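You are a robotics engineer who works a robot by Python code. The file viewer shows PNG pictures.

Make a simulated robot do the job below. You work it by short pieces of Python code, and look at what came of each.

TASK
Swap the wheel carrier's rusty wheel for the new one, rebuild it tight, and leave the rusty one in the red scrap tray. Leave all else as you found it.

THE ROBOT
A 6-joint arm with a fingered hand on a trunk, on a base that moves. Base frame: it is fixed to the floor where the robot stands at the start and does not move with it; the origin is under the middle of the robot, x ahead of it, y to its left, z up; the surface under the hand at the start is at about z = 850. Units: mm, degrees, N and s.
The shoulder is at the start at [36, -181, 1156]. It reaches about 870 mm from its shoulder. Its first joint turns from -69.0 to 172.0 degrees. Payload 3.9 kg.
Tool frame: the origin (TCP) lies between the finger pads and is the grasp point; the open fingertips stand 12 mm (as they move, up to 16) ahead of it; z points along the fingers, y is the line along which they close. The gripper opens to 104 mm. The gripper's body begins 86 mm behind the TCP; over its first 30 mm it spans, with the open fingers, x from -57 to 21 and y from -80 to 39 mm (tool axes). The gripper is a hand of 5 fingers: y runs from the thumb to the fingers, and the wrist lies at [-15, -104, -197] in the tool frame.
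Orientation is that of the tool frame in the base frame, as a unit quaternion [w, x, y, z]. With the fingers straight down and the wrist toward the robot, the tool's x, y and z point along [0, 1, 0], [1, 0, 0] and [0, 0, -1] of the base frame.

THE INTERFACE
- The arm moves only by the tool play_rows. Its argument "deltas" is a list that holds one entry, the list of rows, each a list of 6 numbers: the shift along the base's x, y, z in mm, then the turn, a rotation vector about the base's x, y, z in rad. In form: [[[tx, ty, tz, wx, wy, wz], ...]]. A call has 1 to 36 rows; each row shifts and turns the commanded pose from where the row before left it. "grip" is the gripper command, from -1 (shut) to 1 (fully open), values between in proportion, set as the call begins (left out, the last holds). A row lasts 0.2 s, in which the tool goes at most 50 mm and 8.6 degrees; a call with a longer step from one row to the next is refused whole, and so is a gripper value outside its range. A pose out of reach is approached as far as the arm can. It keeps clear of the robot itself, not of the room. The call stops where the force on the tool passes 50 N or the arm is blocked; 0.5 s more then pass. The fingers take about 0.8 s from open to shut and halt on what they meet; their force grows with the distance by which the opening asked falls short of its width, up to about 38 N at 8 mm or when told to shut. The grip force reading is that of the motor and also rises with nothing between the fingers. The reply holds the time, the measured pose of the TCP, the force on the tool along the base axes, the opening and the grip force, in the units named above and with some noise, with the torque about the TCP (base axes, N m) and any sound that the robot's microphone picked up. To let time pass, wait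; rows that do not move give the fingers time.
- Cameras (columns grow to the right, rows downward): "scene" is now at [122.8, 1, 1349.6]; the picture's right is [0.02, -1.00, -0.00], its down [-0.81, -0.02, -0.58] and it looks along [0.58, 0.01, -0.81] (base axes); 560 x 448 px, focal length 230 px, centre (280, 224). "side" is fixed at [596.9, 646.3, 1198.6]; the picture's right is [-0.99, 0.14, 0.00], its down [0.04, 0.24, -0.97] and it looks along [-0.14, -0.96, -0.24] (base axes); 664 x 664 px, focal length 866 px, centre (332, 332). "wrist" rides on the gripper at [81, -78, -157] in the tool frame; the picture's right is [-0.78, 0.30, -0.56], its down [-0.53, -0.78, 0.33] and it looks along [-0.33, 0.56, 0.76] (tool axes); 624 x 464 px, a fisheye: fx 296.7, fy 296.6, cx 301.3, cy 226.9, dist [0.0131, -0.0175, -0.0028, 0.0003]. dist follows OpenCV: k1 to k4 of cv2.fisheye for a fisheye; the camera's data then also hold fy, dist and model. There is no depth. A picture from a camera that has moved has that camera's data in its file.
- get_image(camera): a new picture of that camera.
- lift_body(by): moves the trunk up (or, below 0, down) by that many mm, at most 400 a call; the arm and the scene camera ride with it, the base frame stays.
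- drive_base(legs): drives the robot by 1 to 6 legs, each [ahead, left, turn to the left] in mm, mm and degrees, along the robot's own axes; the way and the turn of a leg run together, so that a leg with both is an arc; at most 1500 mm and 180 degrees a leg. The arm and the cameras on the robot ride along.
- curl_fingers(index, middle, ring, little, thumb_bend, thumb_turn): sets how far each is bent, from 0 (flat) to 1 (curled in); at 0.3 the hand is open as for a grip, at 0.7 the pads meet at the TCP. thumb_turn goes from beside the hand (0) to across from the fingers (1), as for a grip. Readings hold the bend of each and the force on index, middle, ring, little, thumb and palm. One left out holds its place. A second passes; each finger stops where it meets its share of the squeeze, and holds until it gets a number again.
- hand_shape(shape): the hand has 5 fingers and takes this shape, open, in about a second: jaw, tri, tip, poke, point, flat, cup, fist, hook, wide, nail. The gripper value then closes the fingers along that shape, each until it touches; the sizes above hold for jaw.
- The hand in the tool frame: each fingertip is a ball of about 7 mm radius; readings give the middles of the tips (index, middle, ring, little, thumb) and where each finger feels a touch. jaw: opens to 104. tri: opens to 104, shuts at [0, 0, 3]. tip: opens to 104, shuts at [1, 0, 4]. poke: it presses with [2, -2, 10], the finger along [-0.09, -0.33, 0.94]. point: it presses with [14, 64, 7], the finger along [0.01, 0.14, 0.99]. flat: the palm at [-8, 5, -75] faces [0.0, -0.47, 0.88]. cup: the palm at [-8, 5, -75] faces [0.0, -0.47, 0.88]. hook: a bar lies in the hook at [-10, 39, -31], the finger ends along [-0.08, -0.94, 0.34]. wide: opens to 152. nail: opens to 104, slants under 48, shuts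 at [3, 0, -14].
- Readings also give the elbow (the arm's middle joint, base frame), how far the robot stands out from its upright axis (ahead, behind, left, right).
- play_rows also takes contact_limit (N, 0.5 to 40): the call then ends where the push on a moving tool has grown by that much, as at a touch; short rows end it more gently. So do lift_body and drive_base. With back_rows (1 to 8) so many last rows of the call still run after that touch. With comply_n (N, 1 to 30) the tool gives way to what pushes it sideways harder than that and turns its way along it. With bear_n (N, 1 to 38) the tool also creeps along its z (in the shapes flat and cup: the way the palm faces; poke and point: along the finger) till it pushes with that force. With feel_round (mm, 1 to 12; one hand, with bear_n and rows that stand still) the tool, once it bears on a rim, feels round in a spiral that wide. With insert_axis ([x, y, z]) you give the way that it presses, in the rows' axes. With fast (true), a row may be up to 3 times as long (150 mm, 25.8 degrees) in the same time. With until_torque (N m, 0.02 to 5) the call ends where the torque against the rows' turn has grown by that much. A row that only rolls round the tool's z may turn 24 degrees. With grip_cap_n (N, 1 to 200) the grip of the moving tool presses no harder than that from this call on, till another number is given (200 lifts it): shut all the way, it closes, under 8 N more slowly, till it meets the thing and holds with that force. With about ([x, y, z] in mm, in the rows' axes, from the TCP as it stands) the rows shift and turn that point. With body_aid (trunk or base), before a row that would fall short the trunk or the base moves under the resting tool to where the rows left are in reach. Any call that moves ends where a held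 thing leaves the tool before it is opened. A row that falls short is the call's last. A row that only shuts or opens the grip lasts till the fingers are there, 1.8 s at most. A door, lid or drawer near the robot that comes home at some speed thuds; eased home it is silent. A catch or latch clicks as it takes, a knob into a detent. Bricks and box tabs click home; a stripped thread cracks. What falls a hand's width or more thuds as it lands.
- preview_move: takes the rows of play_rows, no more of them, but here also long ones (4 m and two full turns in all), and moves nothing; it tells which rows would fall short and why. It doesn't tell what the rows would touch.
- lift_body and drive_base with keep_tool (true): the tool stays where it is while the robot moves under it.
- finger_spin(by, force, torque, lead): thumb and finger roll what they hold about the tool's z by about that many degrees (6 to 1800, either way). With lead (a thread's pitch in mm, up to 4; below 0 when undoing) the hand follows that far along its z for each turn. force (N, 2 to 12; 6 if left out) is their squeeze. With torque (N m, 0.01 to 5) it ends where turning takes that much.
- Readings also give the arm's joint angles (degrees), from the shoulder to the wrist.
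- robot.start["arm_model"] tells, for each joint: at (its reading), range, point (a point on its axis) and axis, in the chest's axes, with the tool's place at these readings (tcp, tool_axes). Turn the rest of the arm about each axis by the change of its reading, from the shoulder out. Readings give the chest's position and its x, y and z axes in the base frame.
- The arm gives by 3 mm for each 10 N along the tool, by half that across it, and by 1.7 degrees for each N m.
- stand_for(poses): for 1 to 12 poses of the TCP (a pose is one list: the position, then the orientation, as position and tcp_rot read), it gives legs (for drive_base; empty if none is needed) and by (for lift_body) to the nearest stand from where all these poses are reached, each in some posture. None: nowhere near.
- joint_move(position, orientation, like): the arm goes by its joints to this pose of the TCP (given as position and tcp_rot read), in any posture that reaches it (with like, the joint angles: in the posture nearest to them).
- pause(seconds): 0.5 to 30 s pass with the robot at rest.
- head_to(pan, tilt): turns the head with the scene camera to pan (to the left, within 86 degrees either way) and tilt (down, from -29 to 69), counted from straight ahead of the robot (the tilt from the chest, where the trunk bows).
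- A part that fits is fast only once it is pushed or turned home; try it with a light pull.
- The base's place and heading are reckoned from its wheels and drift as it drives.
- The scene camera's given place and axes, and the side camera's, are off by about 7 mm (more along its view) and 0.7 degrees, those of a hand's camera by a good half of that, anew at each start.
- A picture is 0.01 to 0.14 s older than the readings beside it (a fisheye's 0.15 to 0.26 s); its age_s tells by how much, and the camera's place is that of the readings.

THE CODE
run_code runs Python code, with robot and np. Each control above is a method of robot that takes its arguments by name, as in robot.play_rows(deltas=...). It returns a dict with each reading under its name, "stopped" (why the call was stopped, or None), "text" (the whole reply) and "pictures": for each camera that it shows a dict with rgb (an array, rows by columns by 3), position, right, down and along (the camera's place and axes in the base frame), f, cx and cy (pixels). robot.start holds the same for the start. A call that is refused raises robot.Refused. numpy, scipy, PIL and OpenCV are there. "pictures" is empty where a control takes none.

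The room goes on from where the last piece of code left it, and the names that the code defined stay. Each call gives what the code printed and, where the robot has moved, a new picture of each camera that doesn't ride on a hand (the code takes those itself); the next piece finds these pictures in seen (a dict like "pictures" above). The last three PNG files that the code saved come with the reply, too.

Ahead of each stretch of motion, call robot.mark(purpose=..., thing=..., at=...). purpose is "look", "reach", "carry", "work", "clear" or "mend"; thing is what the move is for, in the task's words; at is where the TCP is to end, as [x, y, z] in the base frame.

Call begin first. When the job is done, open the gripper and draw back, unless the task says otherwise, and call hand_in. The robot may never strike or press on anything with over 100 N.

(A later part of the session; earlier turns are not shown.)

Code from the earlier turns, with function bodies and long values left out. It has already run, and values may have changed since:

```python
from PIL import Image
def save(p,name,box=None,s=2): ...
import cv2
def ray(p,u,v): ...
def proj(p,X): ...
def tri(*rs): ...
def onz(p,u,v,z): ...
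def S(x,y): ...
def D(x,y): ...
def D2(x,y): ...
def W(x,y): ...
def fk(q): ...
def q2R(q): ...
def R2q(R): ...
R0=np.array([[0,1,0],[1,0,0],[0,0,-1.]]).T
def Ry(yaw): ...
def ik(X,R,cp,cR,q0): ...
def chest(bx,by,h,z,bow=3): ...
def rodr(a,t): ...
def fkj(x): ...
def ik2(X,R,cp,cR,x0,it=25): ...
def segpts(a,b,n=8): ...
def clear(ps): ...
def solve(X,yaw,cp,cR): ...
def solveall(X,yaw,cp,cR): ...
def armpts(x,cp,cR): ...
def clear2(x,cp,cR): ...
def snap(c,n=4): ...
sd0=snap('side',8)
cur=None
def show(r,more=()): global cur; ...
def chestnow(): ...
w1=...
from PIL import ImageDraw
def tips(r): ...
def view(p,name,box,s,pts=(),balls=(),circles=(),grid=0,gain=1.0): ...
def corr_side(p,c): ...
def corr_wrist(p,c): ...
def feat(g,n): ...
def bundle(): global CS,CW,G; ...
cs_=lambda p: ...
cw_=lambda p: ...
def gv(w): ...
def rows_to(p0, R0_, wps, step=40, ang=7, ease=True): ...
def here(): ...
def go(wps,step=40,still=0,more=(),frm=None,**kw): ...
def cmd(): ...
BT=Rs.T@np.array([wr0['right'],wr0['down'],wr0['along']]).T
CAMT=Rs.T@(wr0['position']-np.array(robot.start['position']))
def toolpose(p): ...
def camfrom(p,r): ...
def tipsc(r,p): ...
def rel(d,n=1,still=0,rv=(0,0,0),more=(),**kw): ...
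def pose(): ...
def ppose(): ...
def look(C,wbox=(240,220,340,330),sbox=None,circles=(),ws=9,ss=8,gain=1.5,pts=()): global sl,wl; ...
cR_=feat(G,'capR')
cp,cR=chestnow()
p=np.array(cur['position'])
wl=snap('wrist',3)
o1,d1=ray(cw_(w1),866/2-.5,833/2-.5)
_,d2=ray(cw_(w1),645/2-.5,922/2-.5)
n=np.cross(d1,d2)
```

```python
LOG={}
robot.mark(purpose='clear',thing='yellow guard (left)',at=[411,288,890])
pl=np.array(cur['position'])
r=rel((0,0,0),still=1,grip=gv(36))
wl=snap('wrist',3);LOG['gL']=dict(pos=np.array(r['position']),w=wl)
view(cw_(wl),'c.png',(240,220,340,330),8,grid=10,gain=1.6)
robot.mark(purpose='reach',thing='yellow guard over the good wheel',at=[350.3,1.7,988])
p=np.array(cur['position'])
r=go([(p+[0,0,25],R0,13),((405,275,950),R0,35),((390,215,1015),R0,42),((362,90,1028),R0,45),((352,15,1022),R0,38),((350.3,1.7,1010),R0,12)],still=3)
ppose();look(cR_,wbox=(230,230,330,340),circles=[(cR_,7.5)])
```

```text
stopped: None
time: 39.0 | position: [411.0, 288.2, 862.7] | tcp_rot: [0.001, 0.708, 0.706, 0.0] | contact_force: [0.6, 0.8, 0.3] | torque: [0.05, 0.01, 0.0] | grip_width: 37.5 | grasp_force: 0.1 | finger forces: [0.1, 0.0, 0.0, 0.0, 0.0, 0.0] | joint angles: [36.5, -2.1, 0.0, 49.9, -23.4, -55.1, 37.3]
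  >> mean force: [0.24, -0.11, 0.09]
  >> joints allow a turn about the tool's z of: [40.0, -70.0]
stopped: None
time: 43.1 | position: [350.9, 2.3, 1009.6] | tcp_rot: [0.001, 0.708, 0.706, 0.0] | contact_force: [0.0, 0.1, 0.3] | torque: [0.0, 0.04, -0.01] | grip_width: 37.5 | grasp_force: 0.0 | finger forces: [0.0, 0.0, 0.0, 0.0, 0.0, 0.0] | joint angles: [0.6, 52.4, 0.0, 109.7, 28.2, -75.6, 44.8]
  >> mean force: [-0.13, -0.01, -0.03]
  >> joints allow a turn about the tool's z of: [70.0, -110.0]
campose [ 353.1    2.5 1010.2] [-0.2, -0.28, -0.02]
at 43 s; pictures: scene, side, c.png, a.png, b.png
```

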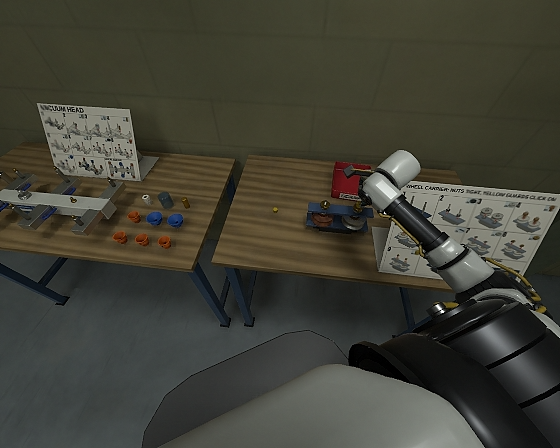

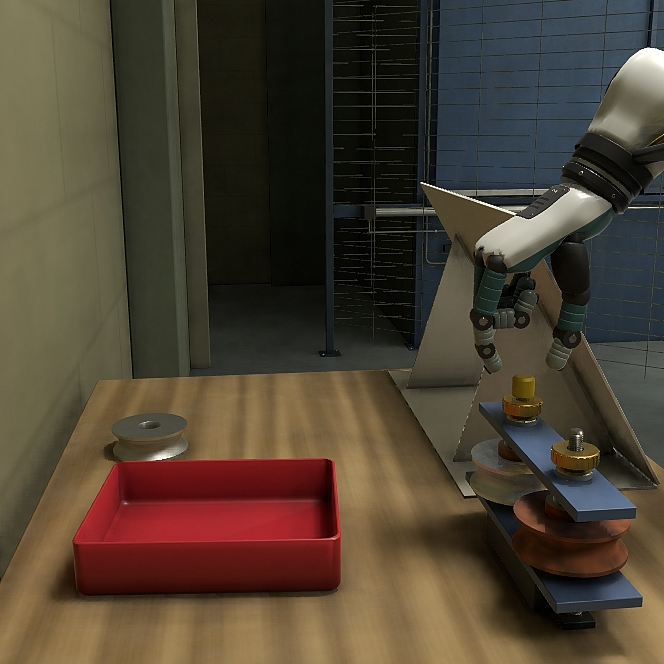

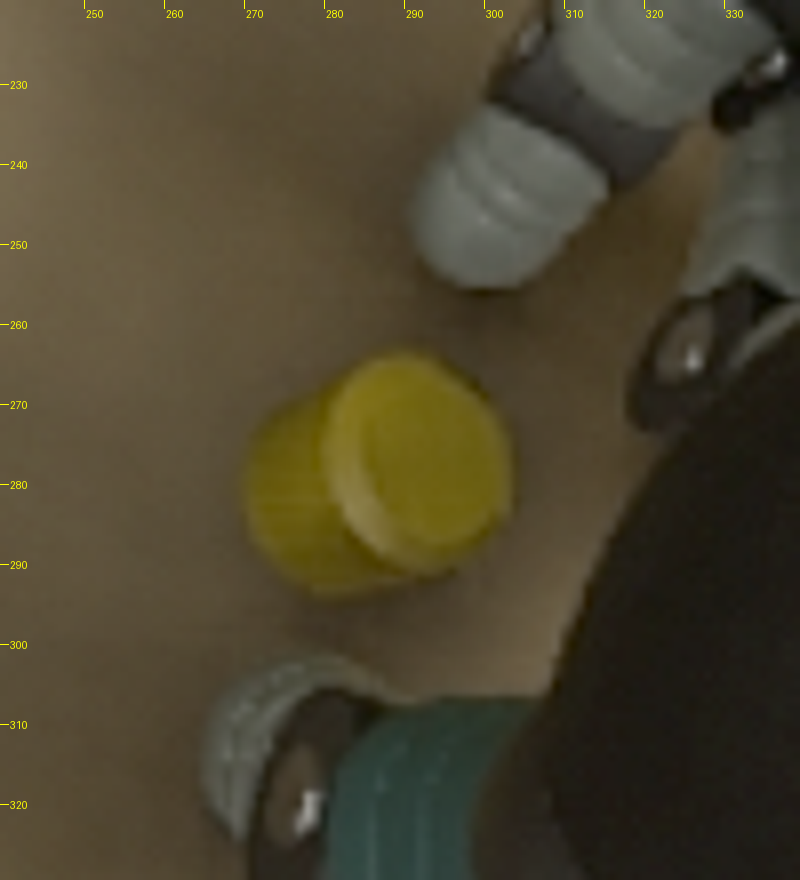

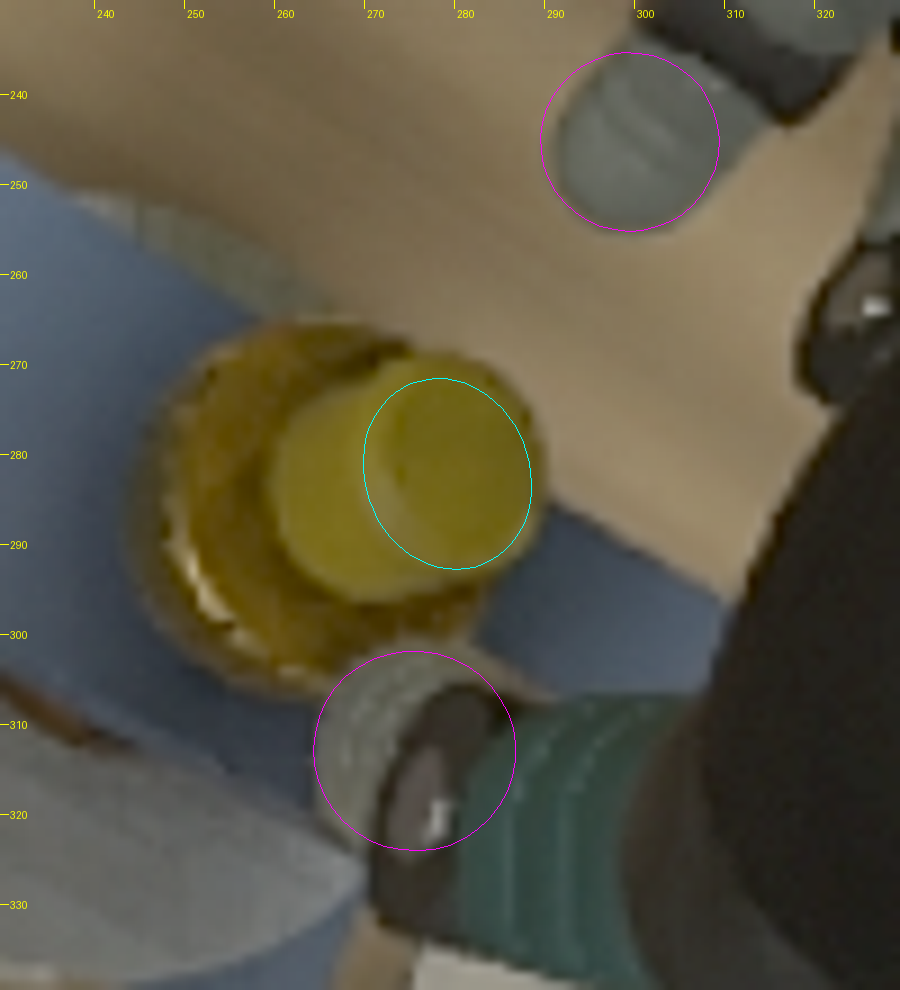

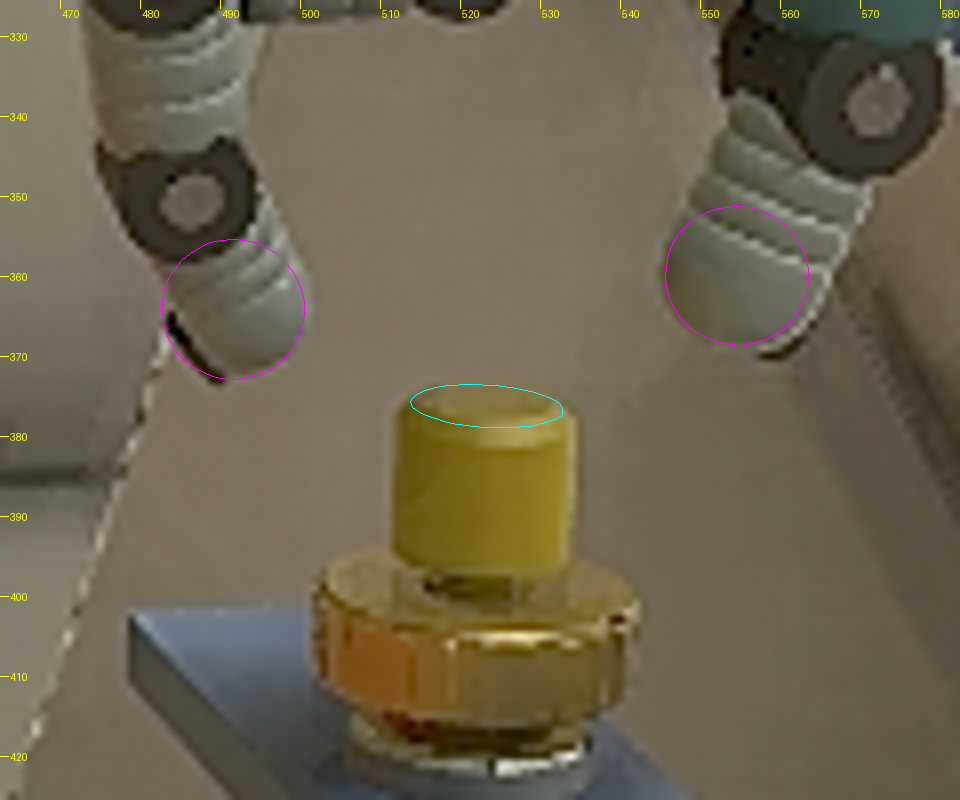

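```python
def toolcam(p):
    q=dict(p);q['position']=CAMT.copy();q['right'],q['down'],q['along']=BT.T.copy();return cw_(q)
def topview(p,zt,name=None,half=25,s=14,rads=(),c=(0,0),cc=None,gain=1.7,hy=None):
    # plane tool z=zt ; picture: up = tool +y (base +x), left = tool +x (base +y)
    hy=hy or half
    q=toolcam(p);n=int(2*half*s);m=int(2*hy*s)
    xs=c[0]+half-(np.arange(n)+.5)/s;ys=c[1]+hy-(np.arange(m)+.5)/s
    Xg,Yg=np.meshgrid(xs,ys);uv=proj(q,np.c_[Xg.ravel(),Yg.ravel(),np.full(Xg.size,zt)]).reshape(m,n,2).astype(np.float32)
    a=np.clip(255*(p['rgb']/255.)**(1/gain),0,255).astype(np.uint8)
    im=Image.fromarray(cv2.remap(a,uv[...,0],uv[...,1],cv2.INTER_CUBIC));d=ImageDraw.Draw(im)
    f=lambda x,y:((c[0]+half-x)*s,(c[1]+hy-y)*s)
    st=5 if half<60 else 10
    for k in range(-300,300,st):
        x,_=f(k,0);d.line([x,0,x,8],fill=(255,255,0));d.text((x+2,8),str(k),fill=(255,255,0))
        _,y=f(0,k);d.line([0,y,8,y],fill=(255,255,0));d.text((10,y-5),str(k),fill=(255,255,0))
    for c0 in ([c] if cc is None else cc):
        x,y=f(*c0);d.line([x-8,y,x+8,y],fill=(0,255,0));d.line([x,y-8,x,y+8],fill=(0,255,0))
        for r_ in rads: d.ellipse([x-r_*s,y-r_*s,x+r_*s,y+r_*s],outline=(0,255,255))
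    if name: im.save(name)
    return im
def tz(p,u,v,zt):
    o,d=ray(toolcam(p),u,v);return (o+d*(zt-o[2])/d[2]).round(2)
print('centred L',tz(wl,295.7,274.3,-5.3),'R now',tz(wl,280.8,280.7,16.6),'w3',tz(wl,294.2,274.4,-7.1))
def side_by(ims,name):
    W_=sum(i.width for i in ims);H=max(i.height for i in ims);o=Image.new('RGB',(W_,H));x=0
    for i in ims:o.paste(i,(x,0));x+=i.width
    o.save(name)
side_by([topview(wl,16.6,rads=[7.3]),topview(wl,1009.6-973,rads=[16])],'a.png')
```

```text
centred L [-0.1  0.3 -5.3] R now [-1.7  1.1 16.6] w3 [ 1.8 -1.2 -7.1]
at 43 s; pictures: a.png
```

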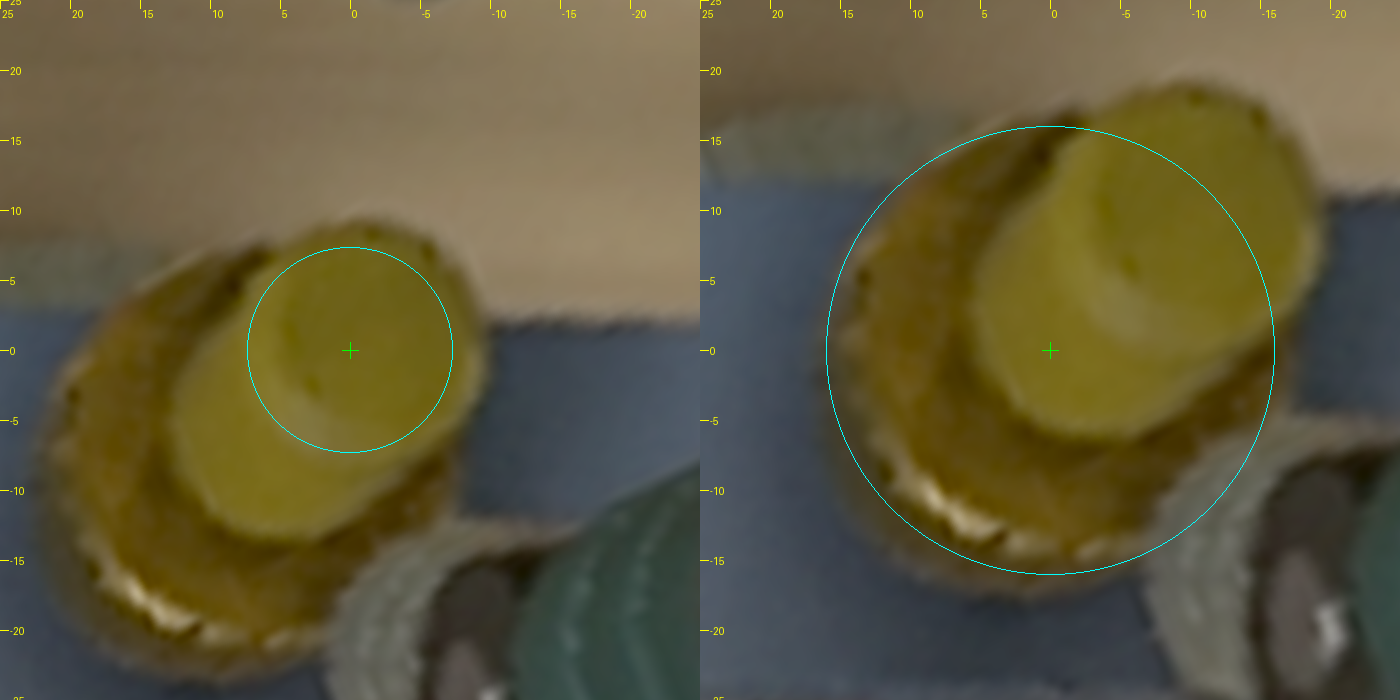

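```python
r=robot.play_rows(deltas=[[[0.4,-0.8,-10,0,0,0],[0,0,-8,0,0,0],[0,0,-3.5,0,0,0]]+[[0.]*6]*2],grip=gv(28));show(r);ppose()
look(cR_,circles=[(cR_,7.5)])
topview(wl,r['position'][2]-993,'a.png',rads=[7.3],s=18)
```

```text
stopped: None
time: 44.2 | position: [350.9, 0.4, 986.5] | tcp_rot: [0.0, 0.708, 0.706, 0.0] | contact_force: [-1.0, 0.8, -0.5] | torque: [0.01, 0.0, 0.05] | grip_width: 26.6 | grasp_force: 0.1 | finger forces: [0.0, 0.0, 0.0, 0.0, 0.0, 0.0] | joint angles: [-0.1, 49.6, 0.0, 107.4, 25.9, -73.4, 43.2]
  >> mean force: [0.45, -0.11, -0.36]
  >> joints allow a turn about the tool's z of: [80.0, -110.0]
campose [351.6   0.3 988.5] [-0.13, -0.16, -0.13]
at 44 s; pictures: scene, side, b.png, a.png
```

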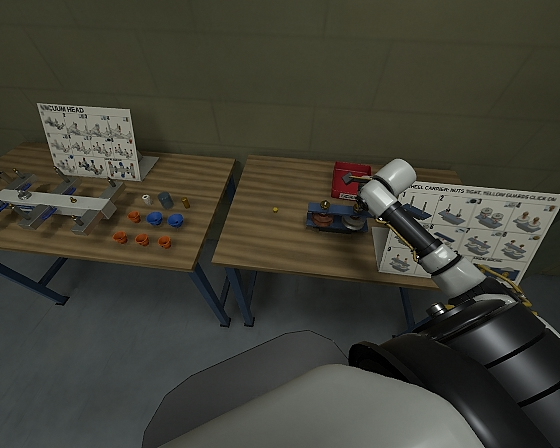

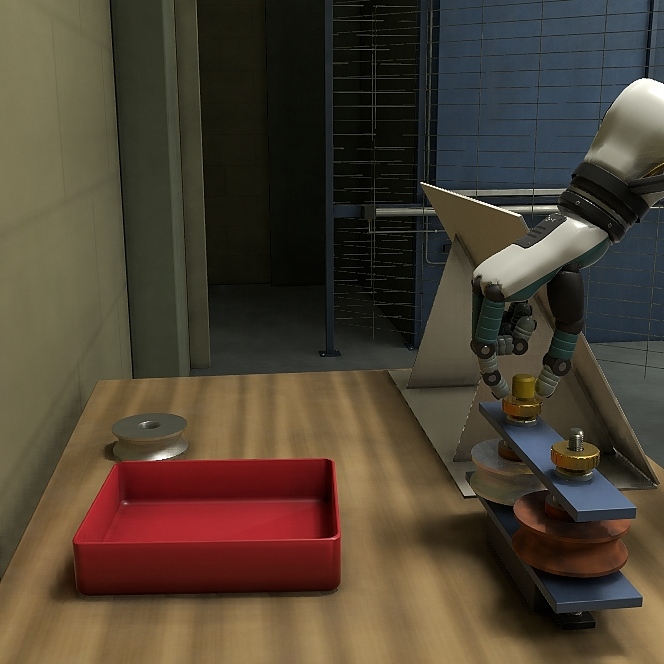

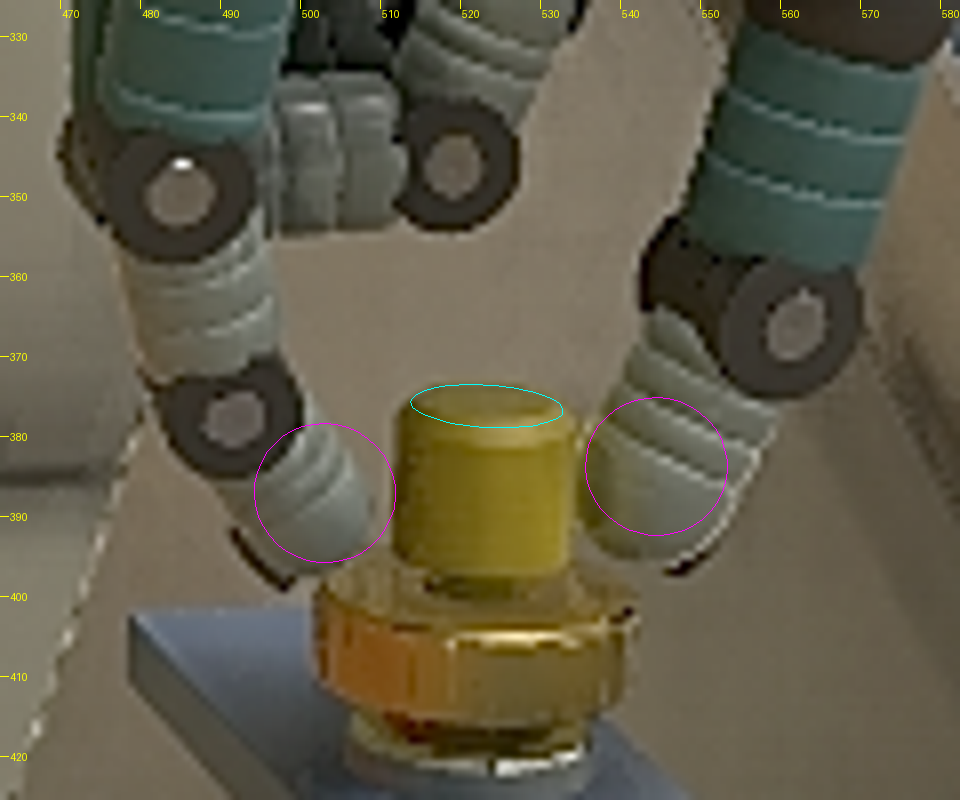

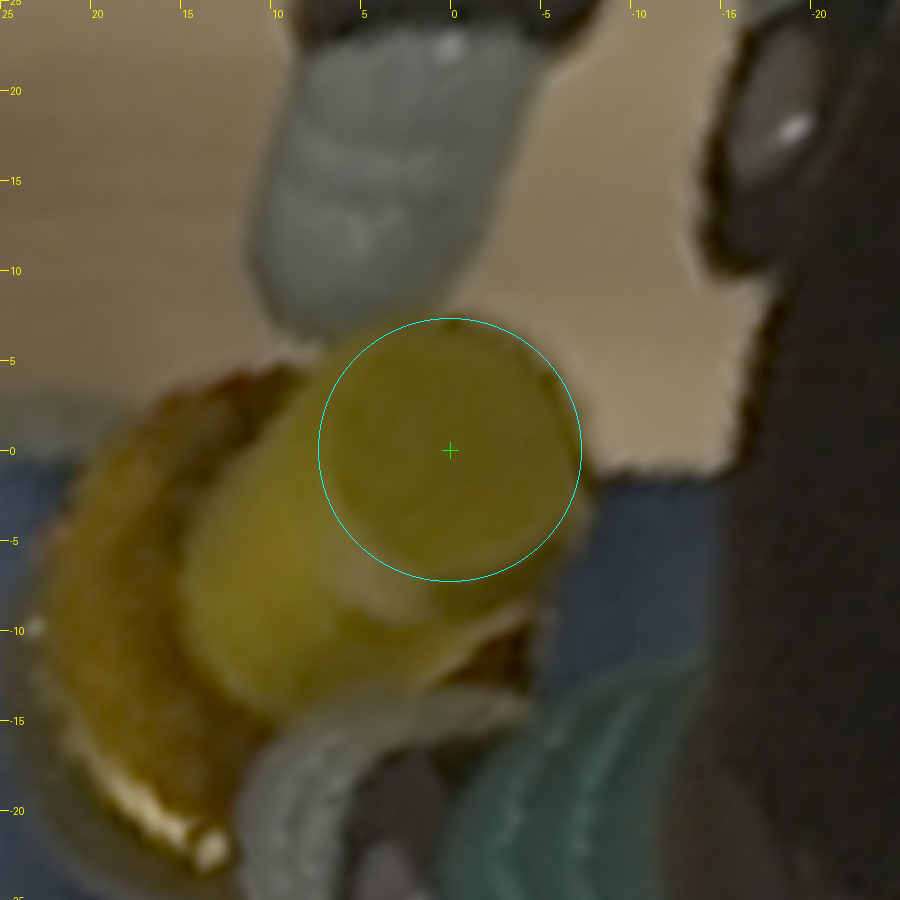

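```python
r=rel((0,0,0),grip=-1,grip_cap_n=7,more=['fingertips'])
gripR=np.array(r['position'])
if abs(r['contact_force'][1])<3 and r['grip_width']>11:
    robot.mark(purpose='work',thing='yellow guard over the good wheel',at=[350.9,0.5,1006])
    r=robot.play_rows(deltas=[[[0,0,1,0,0,0]]+[[0,0,2,0,0,0]]*3+[[0,0,4,0,0,0]]*2+[[0,0,5,0,0,0]]+[[0.]*6]],grip=-1,grip_cap_n=10);show(r,['fingertips'])
look(cR_,circles=[(cR_,7.5)])
```

```text
stopped: None
time: 45.8 | position: [350.9, 0.2, 986.5] | tcp_rot: [0.0, 0.708, 0.706, 0.0] | contact_force: [0.0, 0.1, 0.3] | torque: [0.03, 0.05, -0.03] | grip_width: 15.0 | grasp_force: 7.2 | finger forces: [6.1, 0.0, 0.1, 0.0, 6.0, 0.1] | joint angles: [-0.1, 49.6, 0.0, 107.4, 25.8, -73.4, 43.2] | fingertips: [[0.6, 13.2, 3.7], [-9.5, -4.1, -53.4], [-24.6, -6.6, -60.5], [-35.0, -8.2, -66.9], [-0.1, -15.1, 3.2]]
  >> mean force: [-0.19, 0.03, 0.07]
  >> touch: [[0.9, 7.3, 4.0], -, -, -, [1.0, -9.9, 2.8]]
  >> joints allow a turn about the tool's z of: [80.0, -110.0]
stopped: None
time: 47.6 | position: [349.9, 1.3, 1006.8] | tcp_rot: [0.0, 0.708, 0.706, 0.0] | contact_force: [-0.3, -0.5, 0.2] | torque: [-0.01, 0.0, 0.0] | grip_width: 13.5 | grasp_force: 9.8 | finger forces: [7.7, 0.0, 0.1, 0.0, 7.7, 0.0] | joint angles: [0.3, 52.6, 0.0, 109.3, 28.3, -74.9, 44.8] | fingertips: [[0.6, 13.2, 3.7], [-7.9, -2.4, -58.7], [-24.9, -5.0, -65.6], [-37.3, -4.6, -71.0], [1.0, -13.8, 3.1]]
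  >> touch: [[-0.3, 8.8, 4.4], -, -, -, [2.1, -8.6, 2.9]]
  >> joints allow a turn about the tool's z of: [70.0, -110.0]
  >> heard: pop
at 48 s; pictures: scene, side, a.png, b.png
```

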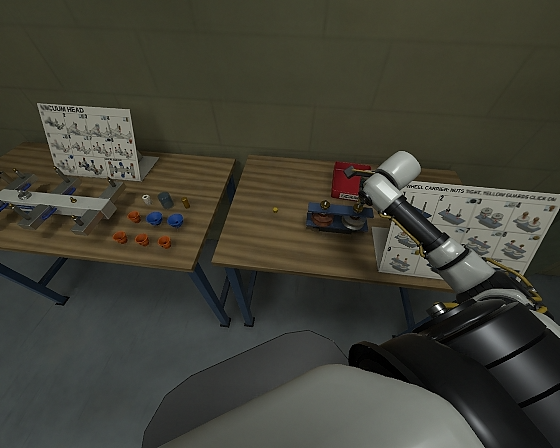

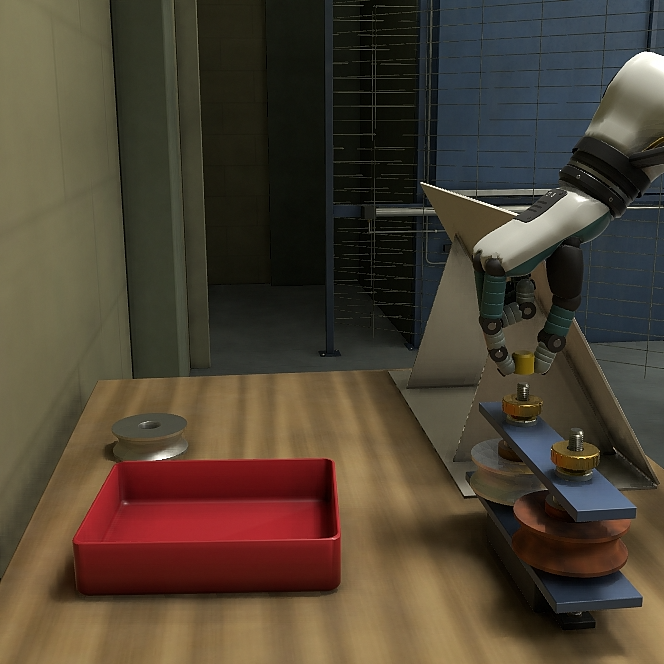

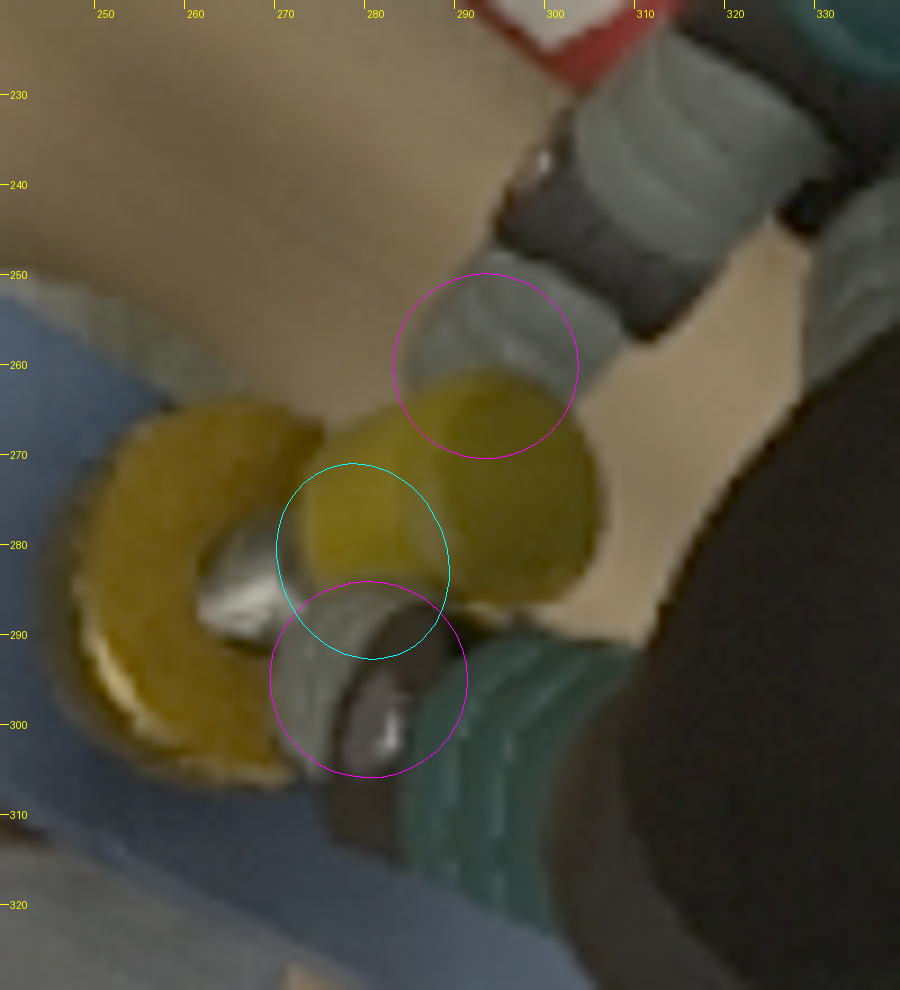

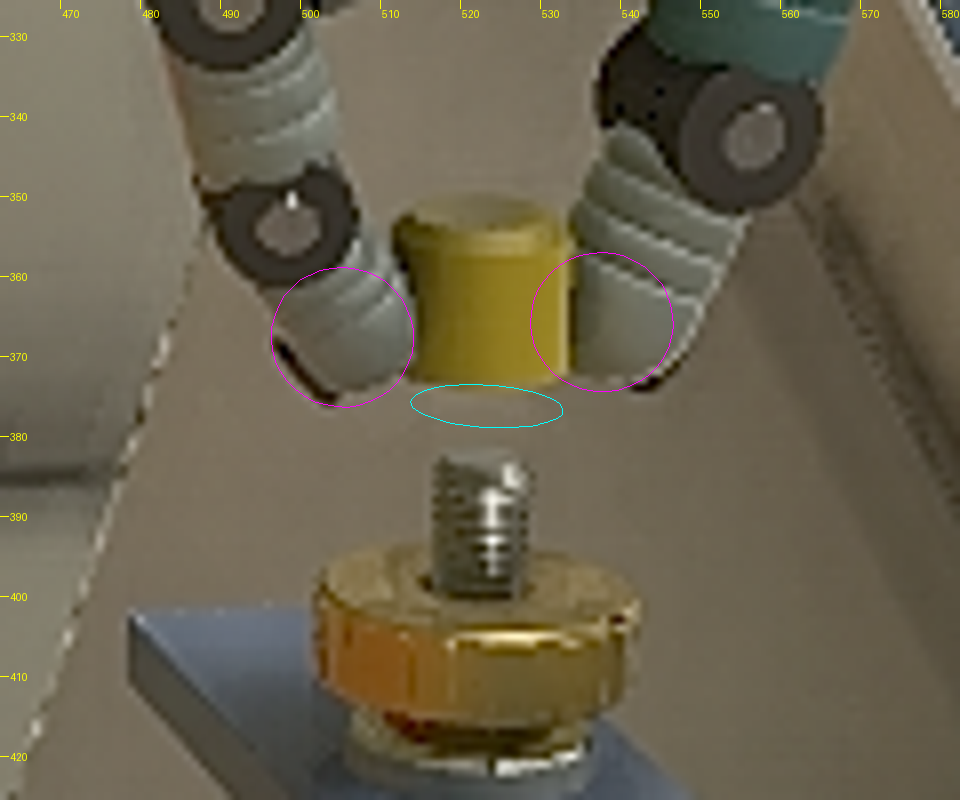

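```python
robot.mark(purpose='carry',thing='yellow guard (right)',at=[410,240,862])
r=go([((353,15,1020),R0,14),((375,110,1022),R0,38),((400,205,990),R0,38),((410,238,925),R0,38),((410,240,885),R0,25),((410,240,869),R0,10)],grip=-1,grip_cap_n=6)
r=rel((0,0,-12),n=7,contact_limit=2.0,more=['fingertips'])
wl=snap('wrist',3);topview(wl,-5.5,'a.png',rads=[7.3],s=14)
```

```text
stopped: None
time: 51.4 | position: [411.3, 240.4, 868.6] | tcp_rot: [0.0, 0.708, 0.706, -0.001] | contact_force: [0.1, -0.6, -0.1] | torque: [-0.02, 0.01, 0.0] | grip_width: 14.0 | grasp_force: 5.6 | finger forces: [5.2, 0.0, 0.0, 0.1, 5.2, 0.1] | joint angles: [31.8, 2.5, 0.0, 59.7, -16.8, -59.1, 32.3]
  >> touch: [[0.2, 6.9, 3.9], -, -, -, [2.2, -9.0, 2.7]]
  >> joints allow a turn about the tool's z of: [50.0, -80.0]
stopped: stopped in row 6: the force on the tool changed by as much as was asked; the commanded pose now lies on the row's line, as far along as the tool got
time: 53.1 | position: [410.4, 240.7, 862.5] | tcp_rot: [0.0, 0.708, 0.706, -0.001] | contact_force: [-0.8, 0.0, 0.7] | torque: [-0.04, 0.0, -0.03] | grip_width: 14.1 | grasp_force: 5.7 | finger forces: [5.3, 0.0, 0.0, 0.0, 5.1, 0.1] | joint angles: [31.9, 2.5, 0.0, 58.3, -17.1, -57.8, 32.8] | fingertips: [[0.6, 13.2, 3.7], [-7.8, -1.6, -58.6], [-24.9, -5.0, -65.6], [-37.3, -4.6, -71.0], [0.0, -15.5, 3.0]]
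  >> touch: [[0.1, 9.2, 4.7], -, -, -, [1.2, -8.5, 3.1]]
  >> joints allow a turn about the tool's z of: [50.0, -70.0]
  >> stopped in row 6: the force on the tool changed by as much as was asked; the commanded pose now lies on the row's line, as far along as the tool got
at 53 s; pictures: scene, side, a.png
```

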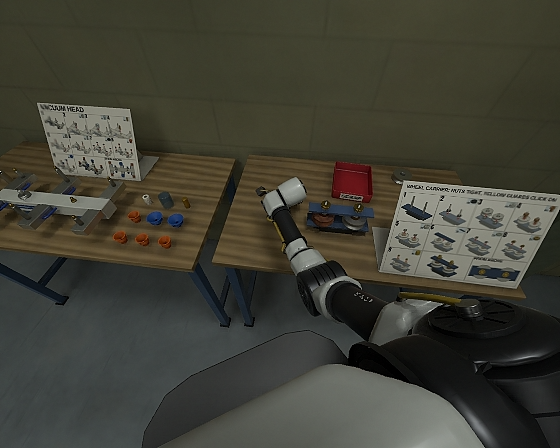

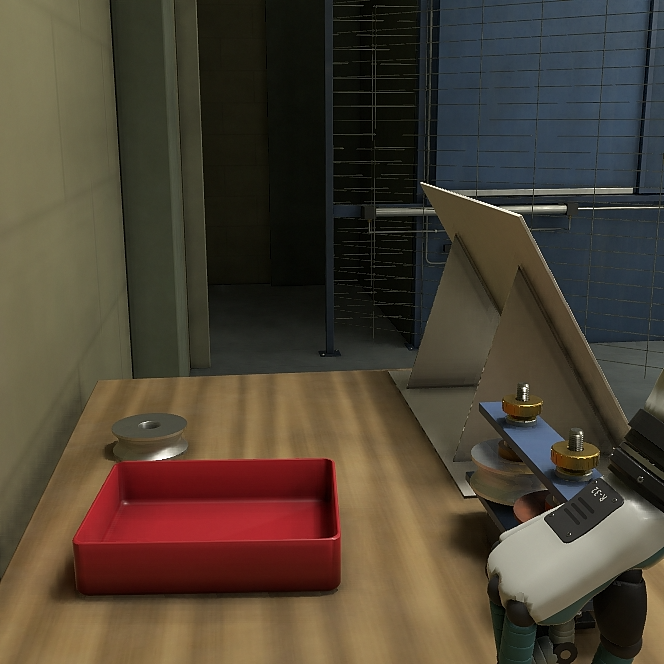

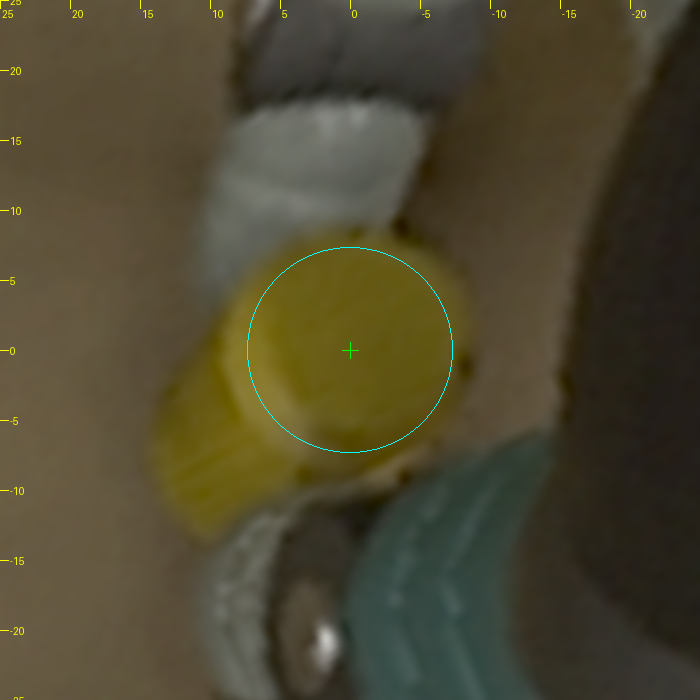

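```python
sdN=snap('side',8)
robot.mark(purpose='clear',thing='yellow guard (right)',at=[410,240,890])
r=rel((0,0,0),still=1,grip=gv(36))
wl=snap('wrist',3);LOG['gR']=dict(pos=np.array(r['position']),w=wl)
side_by([topview(LOG[k]['w'],-5.5,rads=[7.3],s=14) for k in('gL','gR')],'c.png')
robot.mark(purpose='reach',thing='nut over the rusty wheel',at=[352.3,111.2,972])
p=np.array(cur['position'])
r=go([(p+[0,0,25],R0,13),((408,236,945),R0,32),((392,200,1003),R0,36),((360,125,1012),R0,30),((352.3,111.2,1003),R0,10)],still=3,grip=gv(48))
SL=np.array([352.3,111.2]);SR=np.array([350.5,1.0])
off=np.array([2.1,-0.4,1.3])  # cam frame minus reported frame
def c3(S,z): return np.array([S[0],S[1],z])+off
view(cs_(sdN),'b.png',(535,415,615,495),13,circles=[(c3(SL,z),rr) for z,rr in [(988,4.5),(973,16),(963,16),(957,12.5),(953.8,12.5)]],grid=5,gain=1.4)
wl=snap('wrist',3);side_by([topview(wl,r['position'][2]-988,rads=[4.5]),topview(wl,r['position'][2]-973,rads=[16])],'a.png')
```

```text
stopped: None
time: 54.7 | position: [410.7, 240.2, 862.6] | tcp_rot: [0.0, 0.708, 0.706, -0.001] | contact_force: [0.7, 0.6, -0.3] | torque: [0.0, 0.03, 0.03] | grip_width: 37.8 | grasp_force: 0.1 | finger forces: [0.2, 0.1, 0.0, 0.0, 0.1, 0.1] | joint angles: [31.8, 2.5, 0.0, 58.3, -17.0, -57.8, 32.8]
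  >> mean force: [-0.08, -0.08, 0.25]
  >> joints allow a turn about the tool's z of: [50.0, -70.0]
stopped: None
time: 57.6 | position: [352.7, 110.5, 1004.2] | tcp_rot: [0.001, 0.706, 0.708, -0.001] | contact_force: [0.5, -0.3, 0.0] | torque: [0.01, 0.01, -0.03] | grip_width: 46.8 | grasp_force: 0.1 | finger forces: [0.0, 0.1, 0.1, 0.0, 0.1, 0.0] | joint angles: [17.5, 22.4, 0.0, 104.7, 5.0, -89.1, 29.1]
  >> mean force: [0.02, -0.45, -0.21]
  >> joints allow a turn about the tool's z of: [80.0, -110.0]
at 58 s; pictures: scene, side, c.png, b.png, a.png
```

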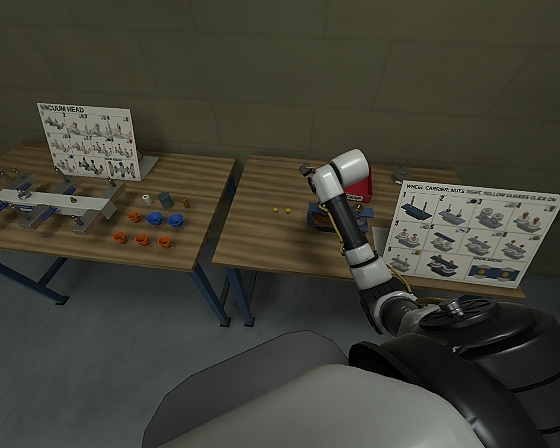

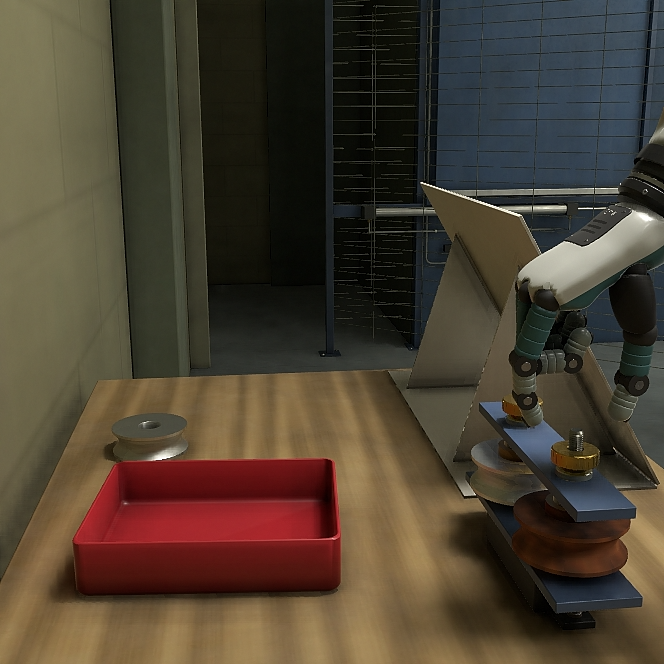

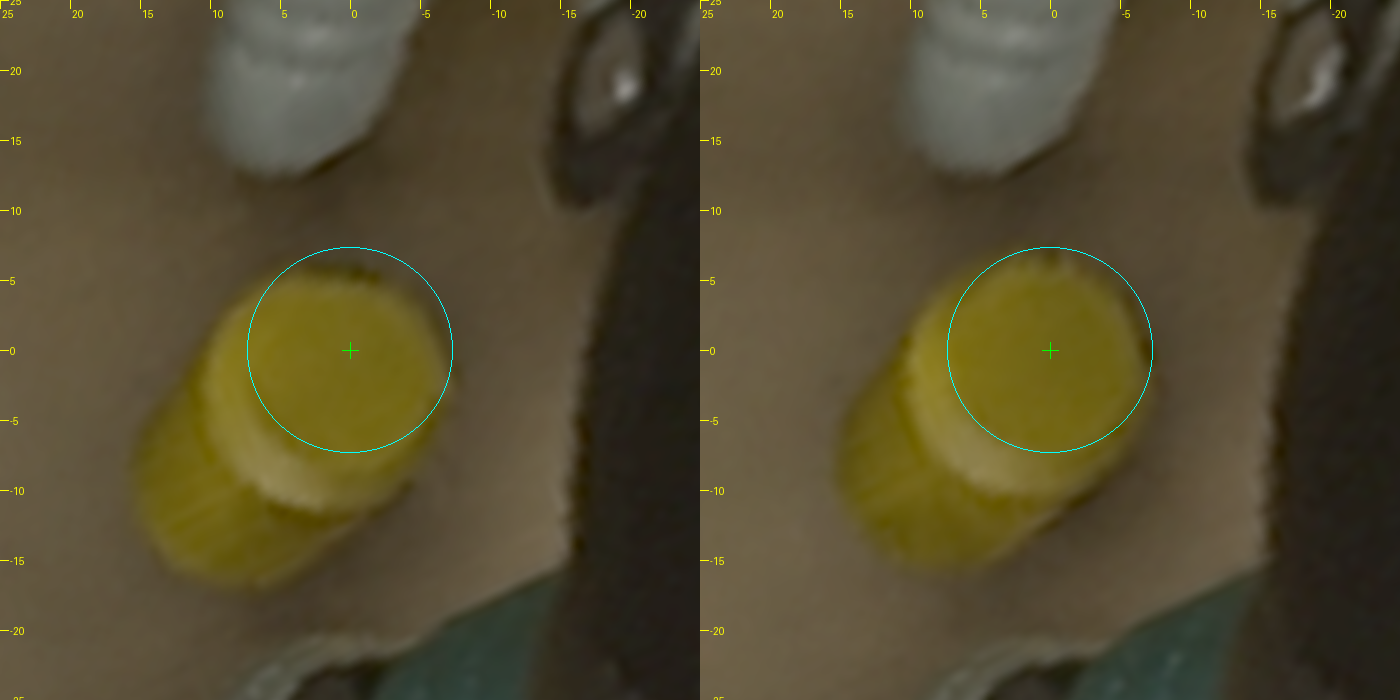

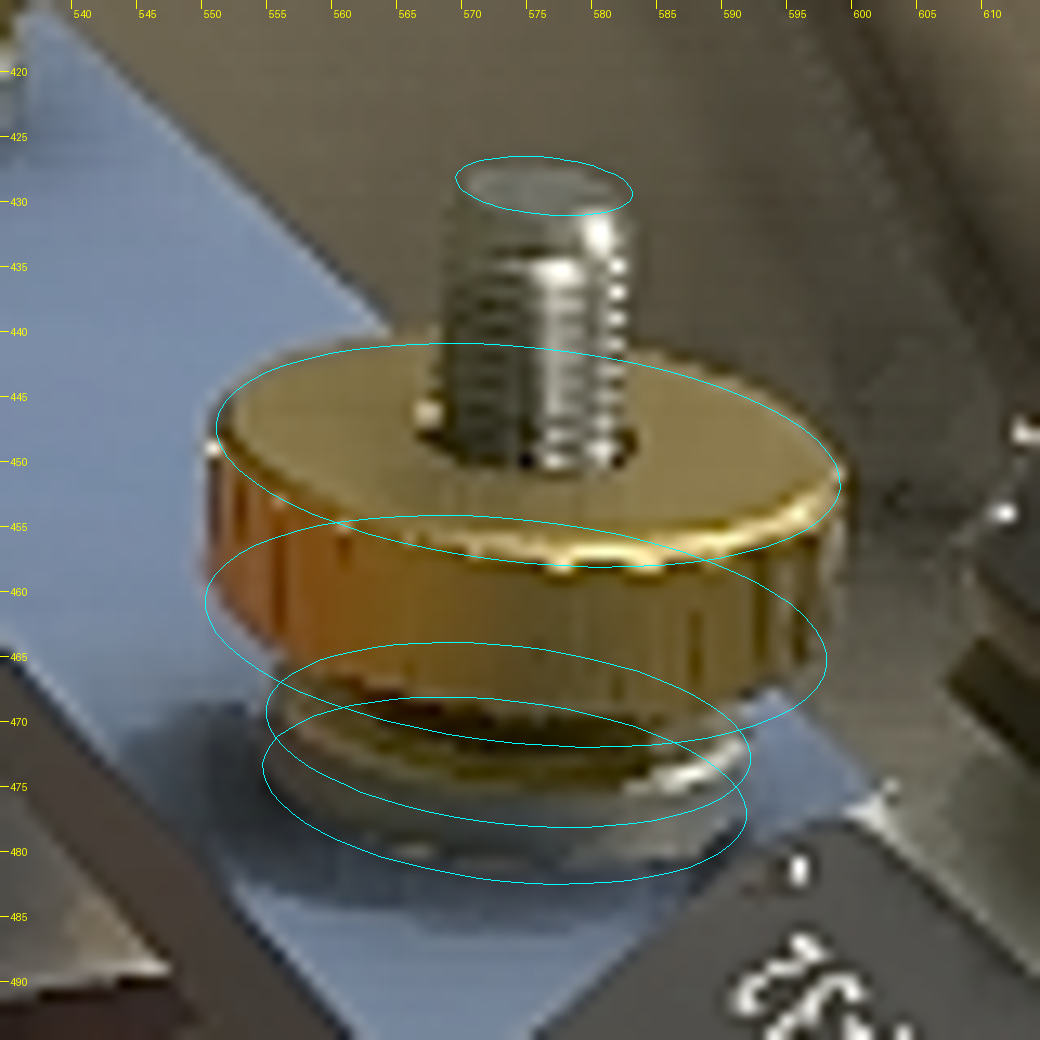

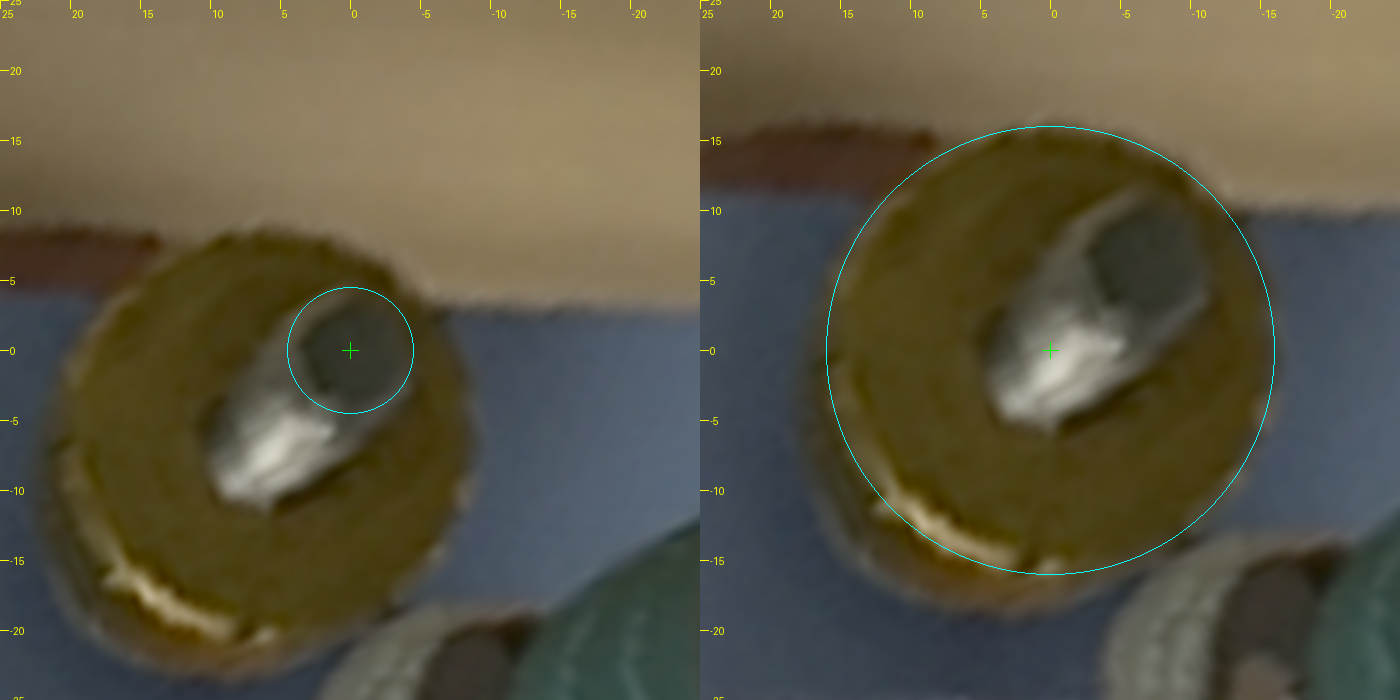

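```python
r=robot.play_rows(deltas=[[[0,0,-14,0,0,0],[0,0,-12,0,0,0],[0,0,-5,0,0,0]]+[[0.]*6]*2],grip=gv(42));show(r)
wl=snap('wrist',3);topview(wl,r['position'][2]-973.5,'c.png',rads=[16],s=14)
```

```text
stopped: None
time: 58.7 | position: [353.2, 110.9, 973.9] | tcp_rot: [0.001, 0.706, 0.708, -0.001] | contact_force: [1.5, -0.4, -0.7] | torque: [-0.01, -0.01, 0.0] | grip_width: 42.7 | grasp_force: 0.1 | finger forces: [0.0, 0.0, 0.0, 0.0, 0.0, 0.0] | joint angles: [15.1, 21.3, 0.0, 102.0, 3.7, -84.2, 29.3]
  >> mean force: [0.0, -0.24, -0.34]
  >> joints allow a turn about the tool's z of: [90.0, -120.0]
at 59 s; pictures: scene, side, c.png
```

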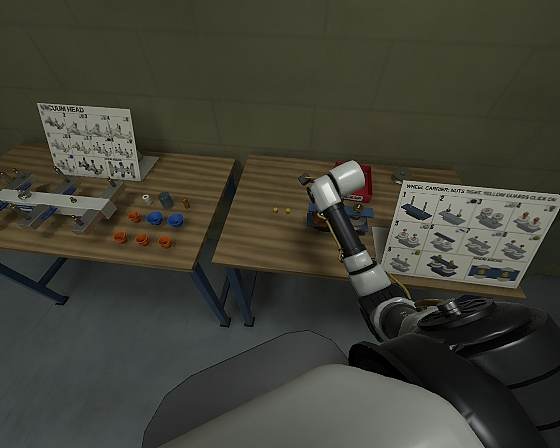

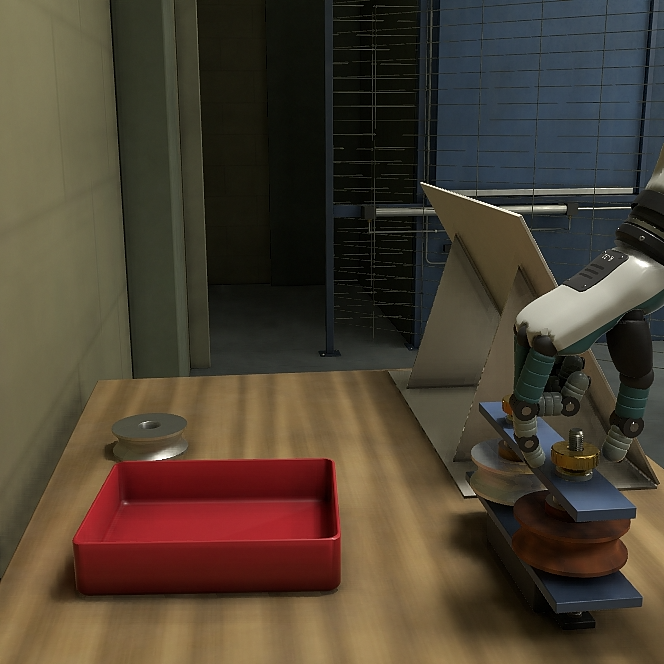

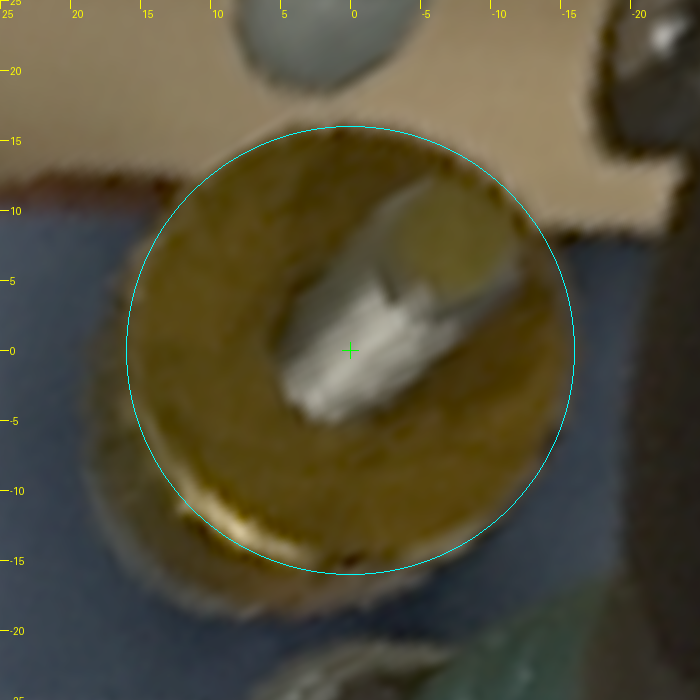

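```python
rel((0,0,-1.5))
robot.mark(purpose='work',thing='nut over the rusty wheel',at=[352.5,111,975])
r=robot.finger_spin(by=-720,force=10,lead=-1.5);show(r,['fingertips'])
def nutview(S,name='b.png',zs=((988,4.5),(973.3,16),(963.7,16))):
    global sl
    sl=snap('side',4);u,v=proj(cs_(sl),c3(S,975))
    view(cs_(sl),name,(u-50,v-45,u+50,v+40),11,circles=[(c3(S,z),rr) for z,rr in zs],grid=5,gain=1.4)
nutview(SL)
wl=snap('wrist',3);topview(wl,0,'a.png',rads=[16],s=14)
```

```text
stopped: None
time: 59.2 | position: [352.9, 111.1, 971.2] | tcp_rot: [0.001, 0.706, 0.708, -0.001] | contact_force: [-0.3, -1.0, 0.3] | torque: [0.01, -0.01, -0.02] | grip_width: 42.7 | grasp_force: 0.0 | finger forces: [0.0, 0.0, 0.1, 0.0, 0.1, 0.0] | joint angles: [15.0, 21.2, 0.0, 101.8, 3.6, -83.9, 29.3]
  >> joints allow a turn about the tool's z of: [90.0, -120.0]
stopped: None
time: 127.3 | position: [352.0, 112.3, 973.1] | tcp_rot: [-0.006, -0.087, 0.996, 0.011] | contact_force: [-0.6, -0.3, -0.1] | torque: [0.0, -0.01, -0.01] | grip_width: 37.7 | grasp_force: 0.0 | finger forces: [0.1, 0.1, 0.0, 0.0, 0.0, 0.0] | joint angles: [34.8, 35.0, 0.0, 72.3, 68.8, -101.2, -71.5] | fingertips: [[-0.5, 25.5, 4.2], [-9.0, -4.5, -47.0], [-25.7, -6.6, -55.6], [-37.8, -8.6, -61.7], [0.5, -27.0, 3.3]]
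  >> mean force: [0.1, -0.16, -0.11]
  >> fingers rolled: -580.0
  >> strokes: 7
at 127 s; pictures: scene, side, b.png, a.png
```

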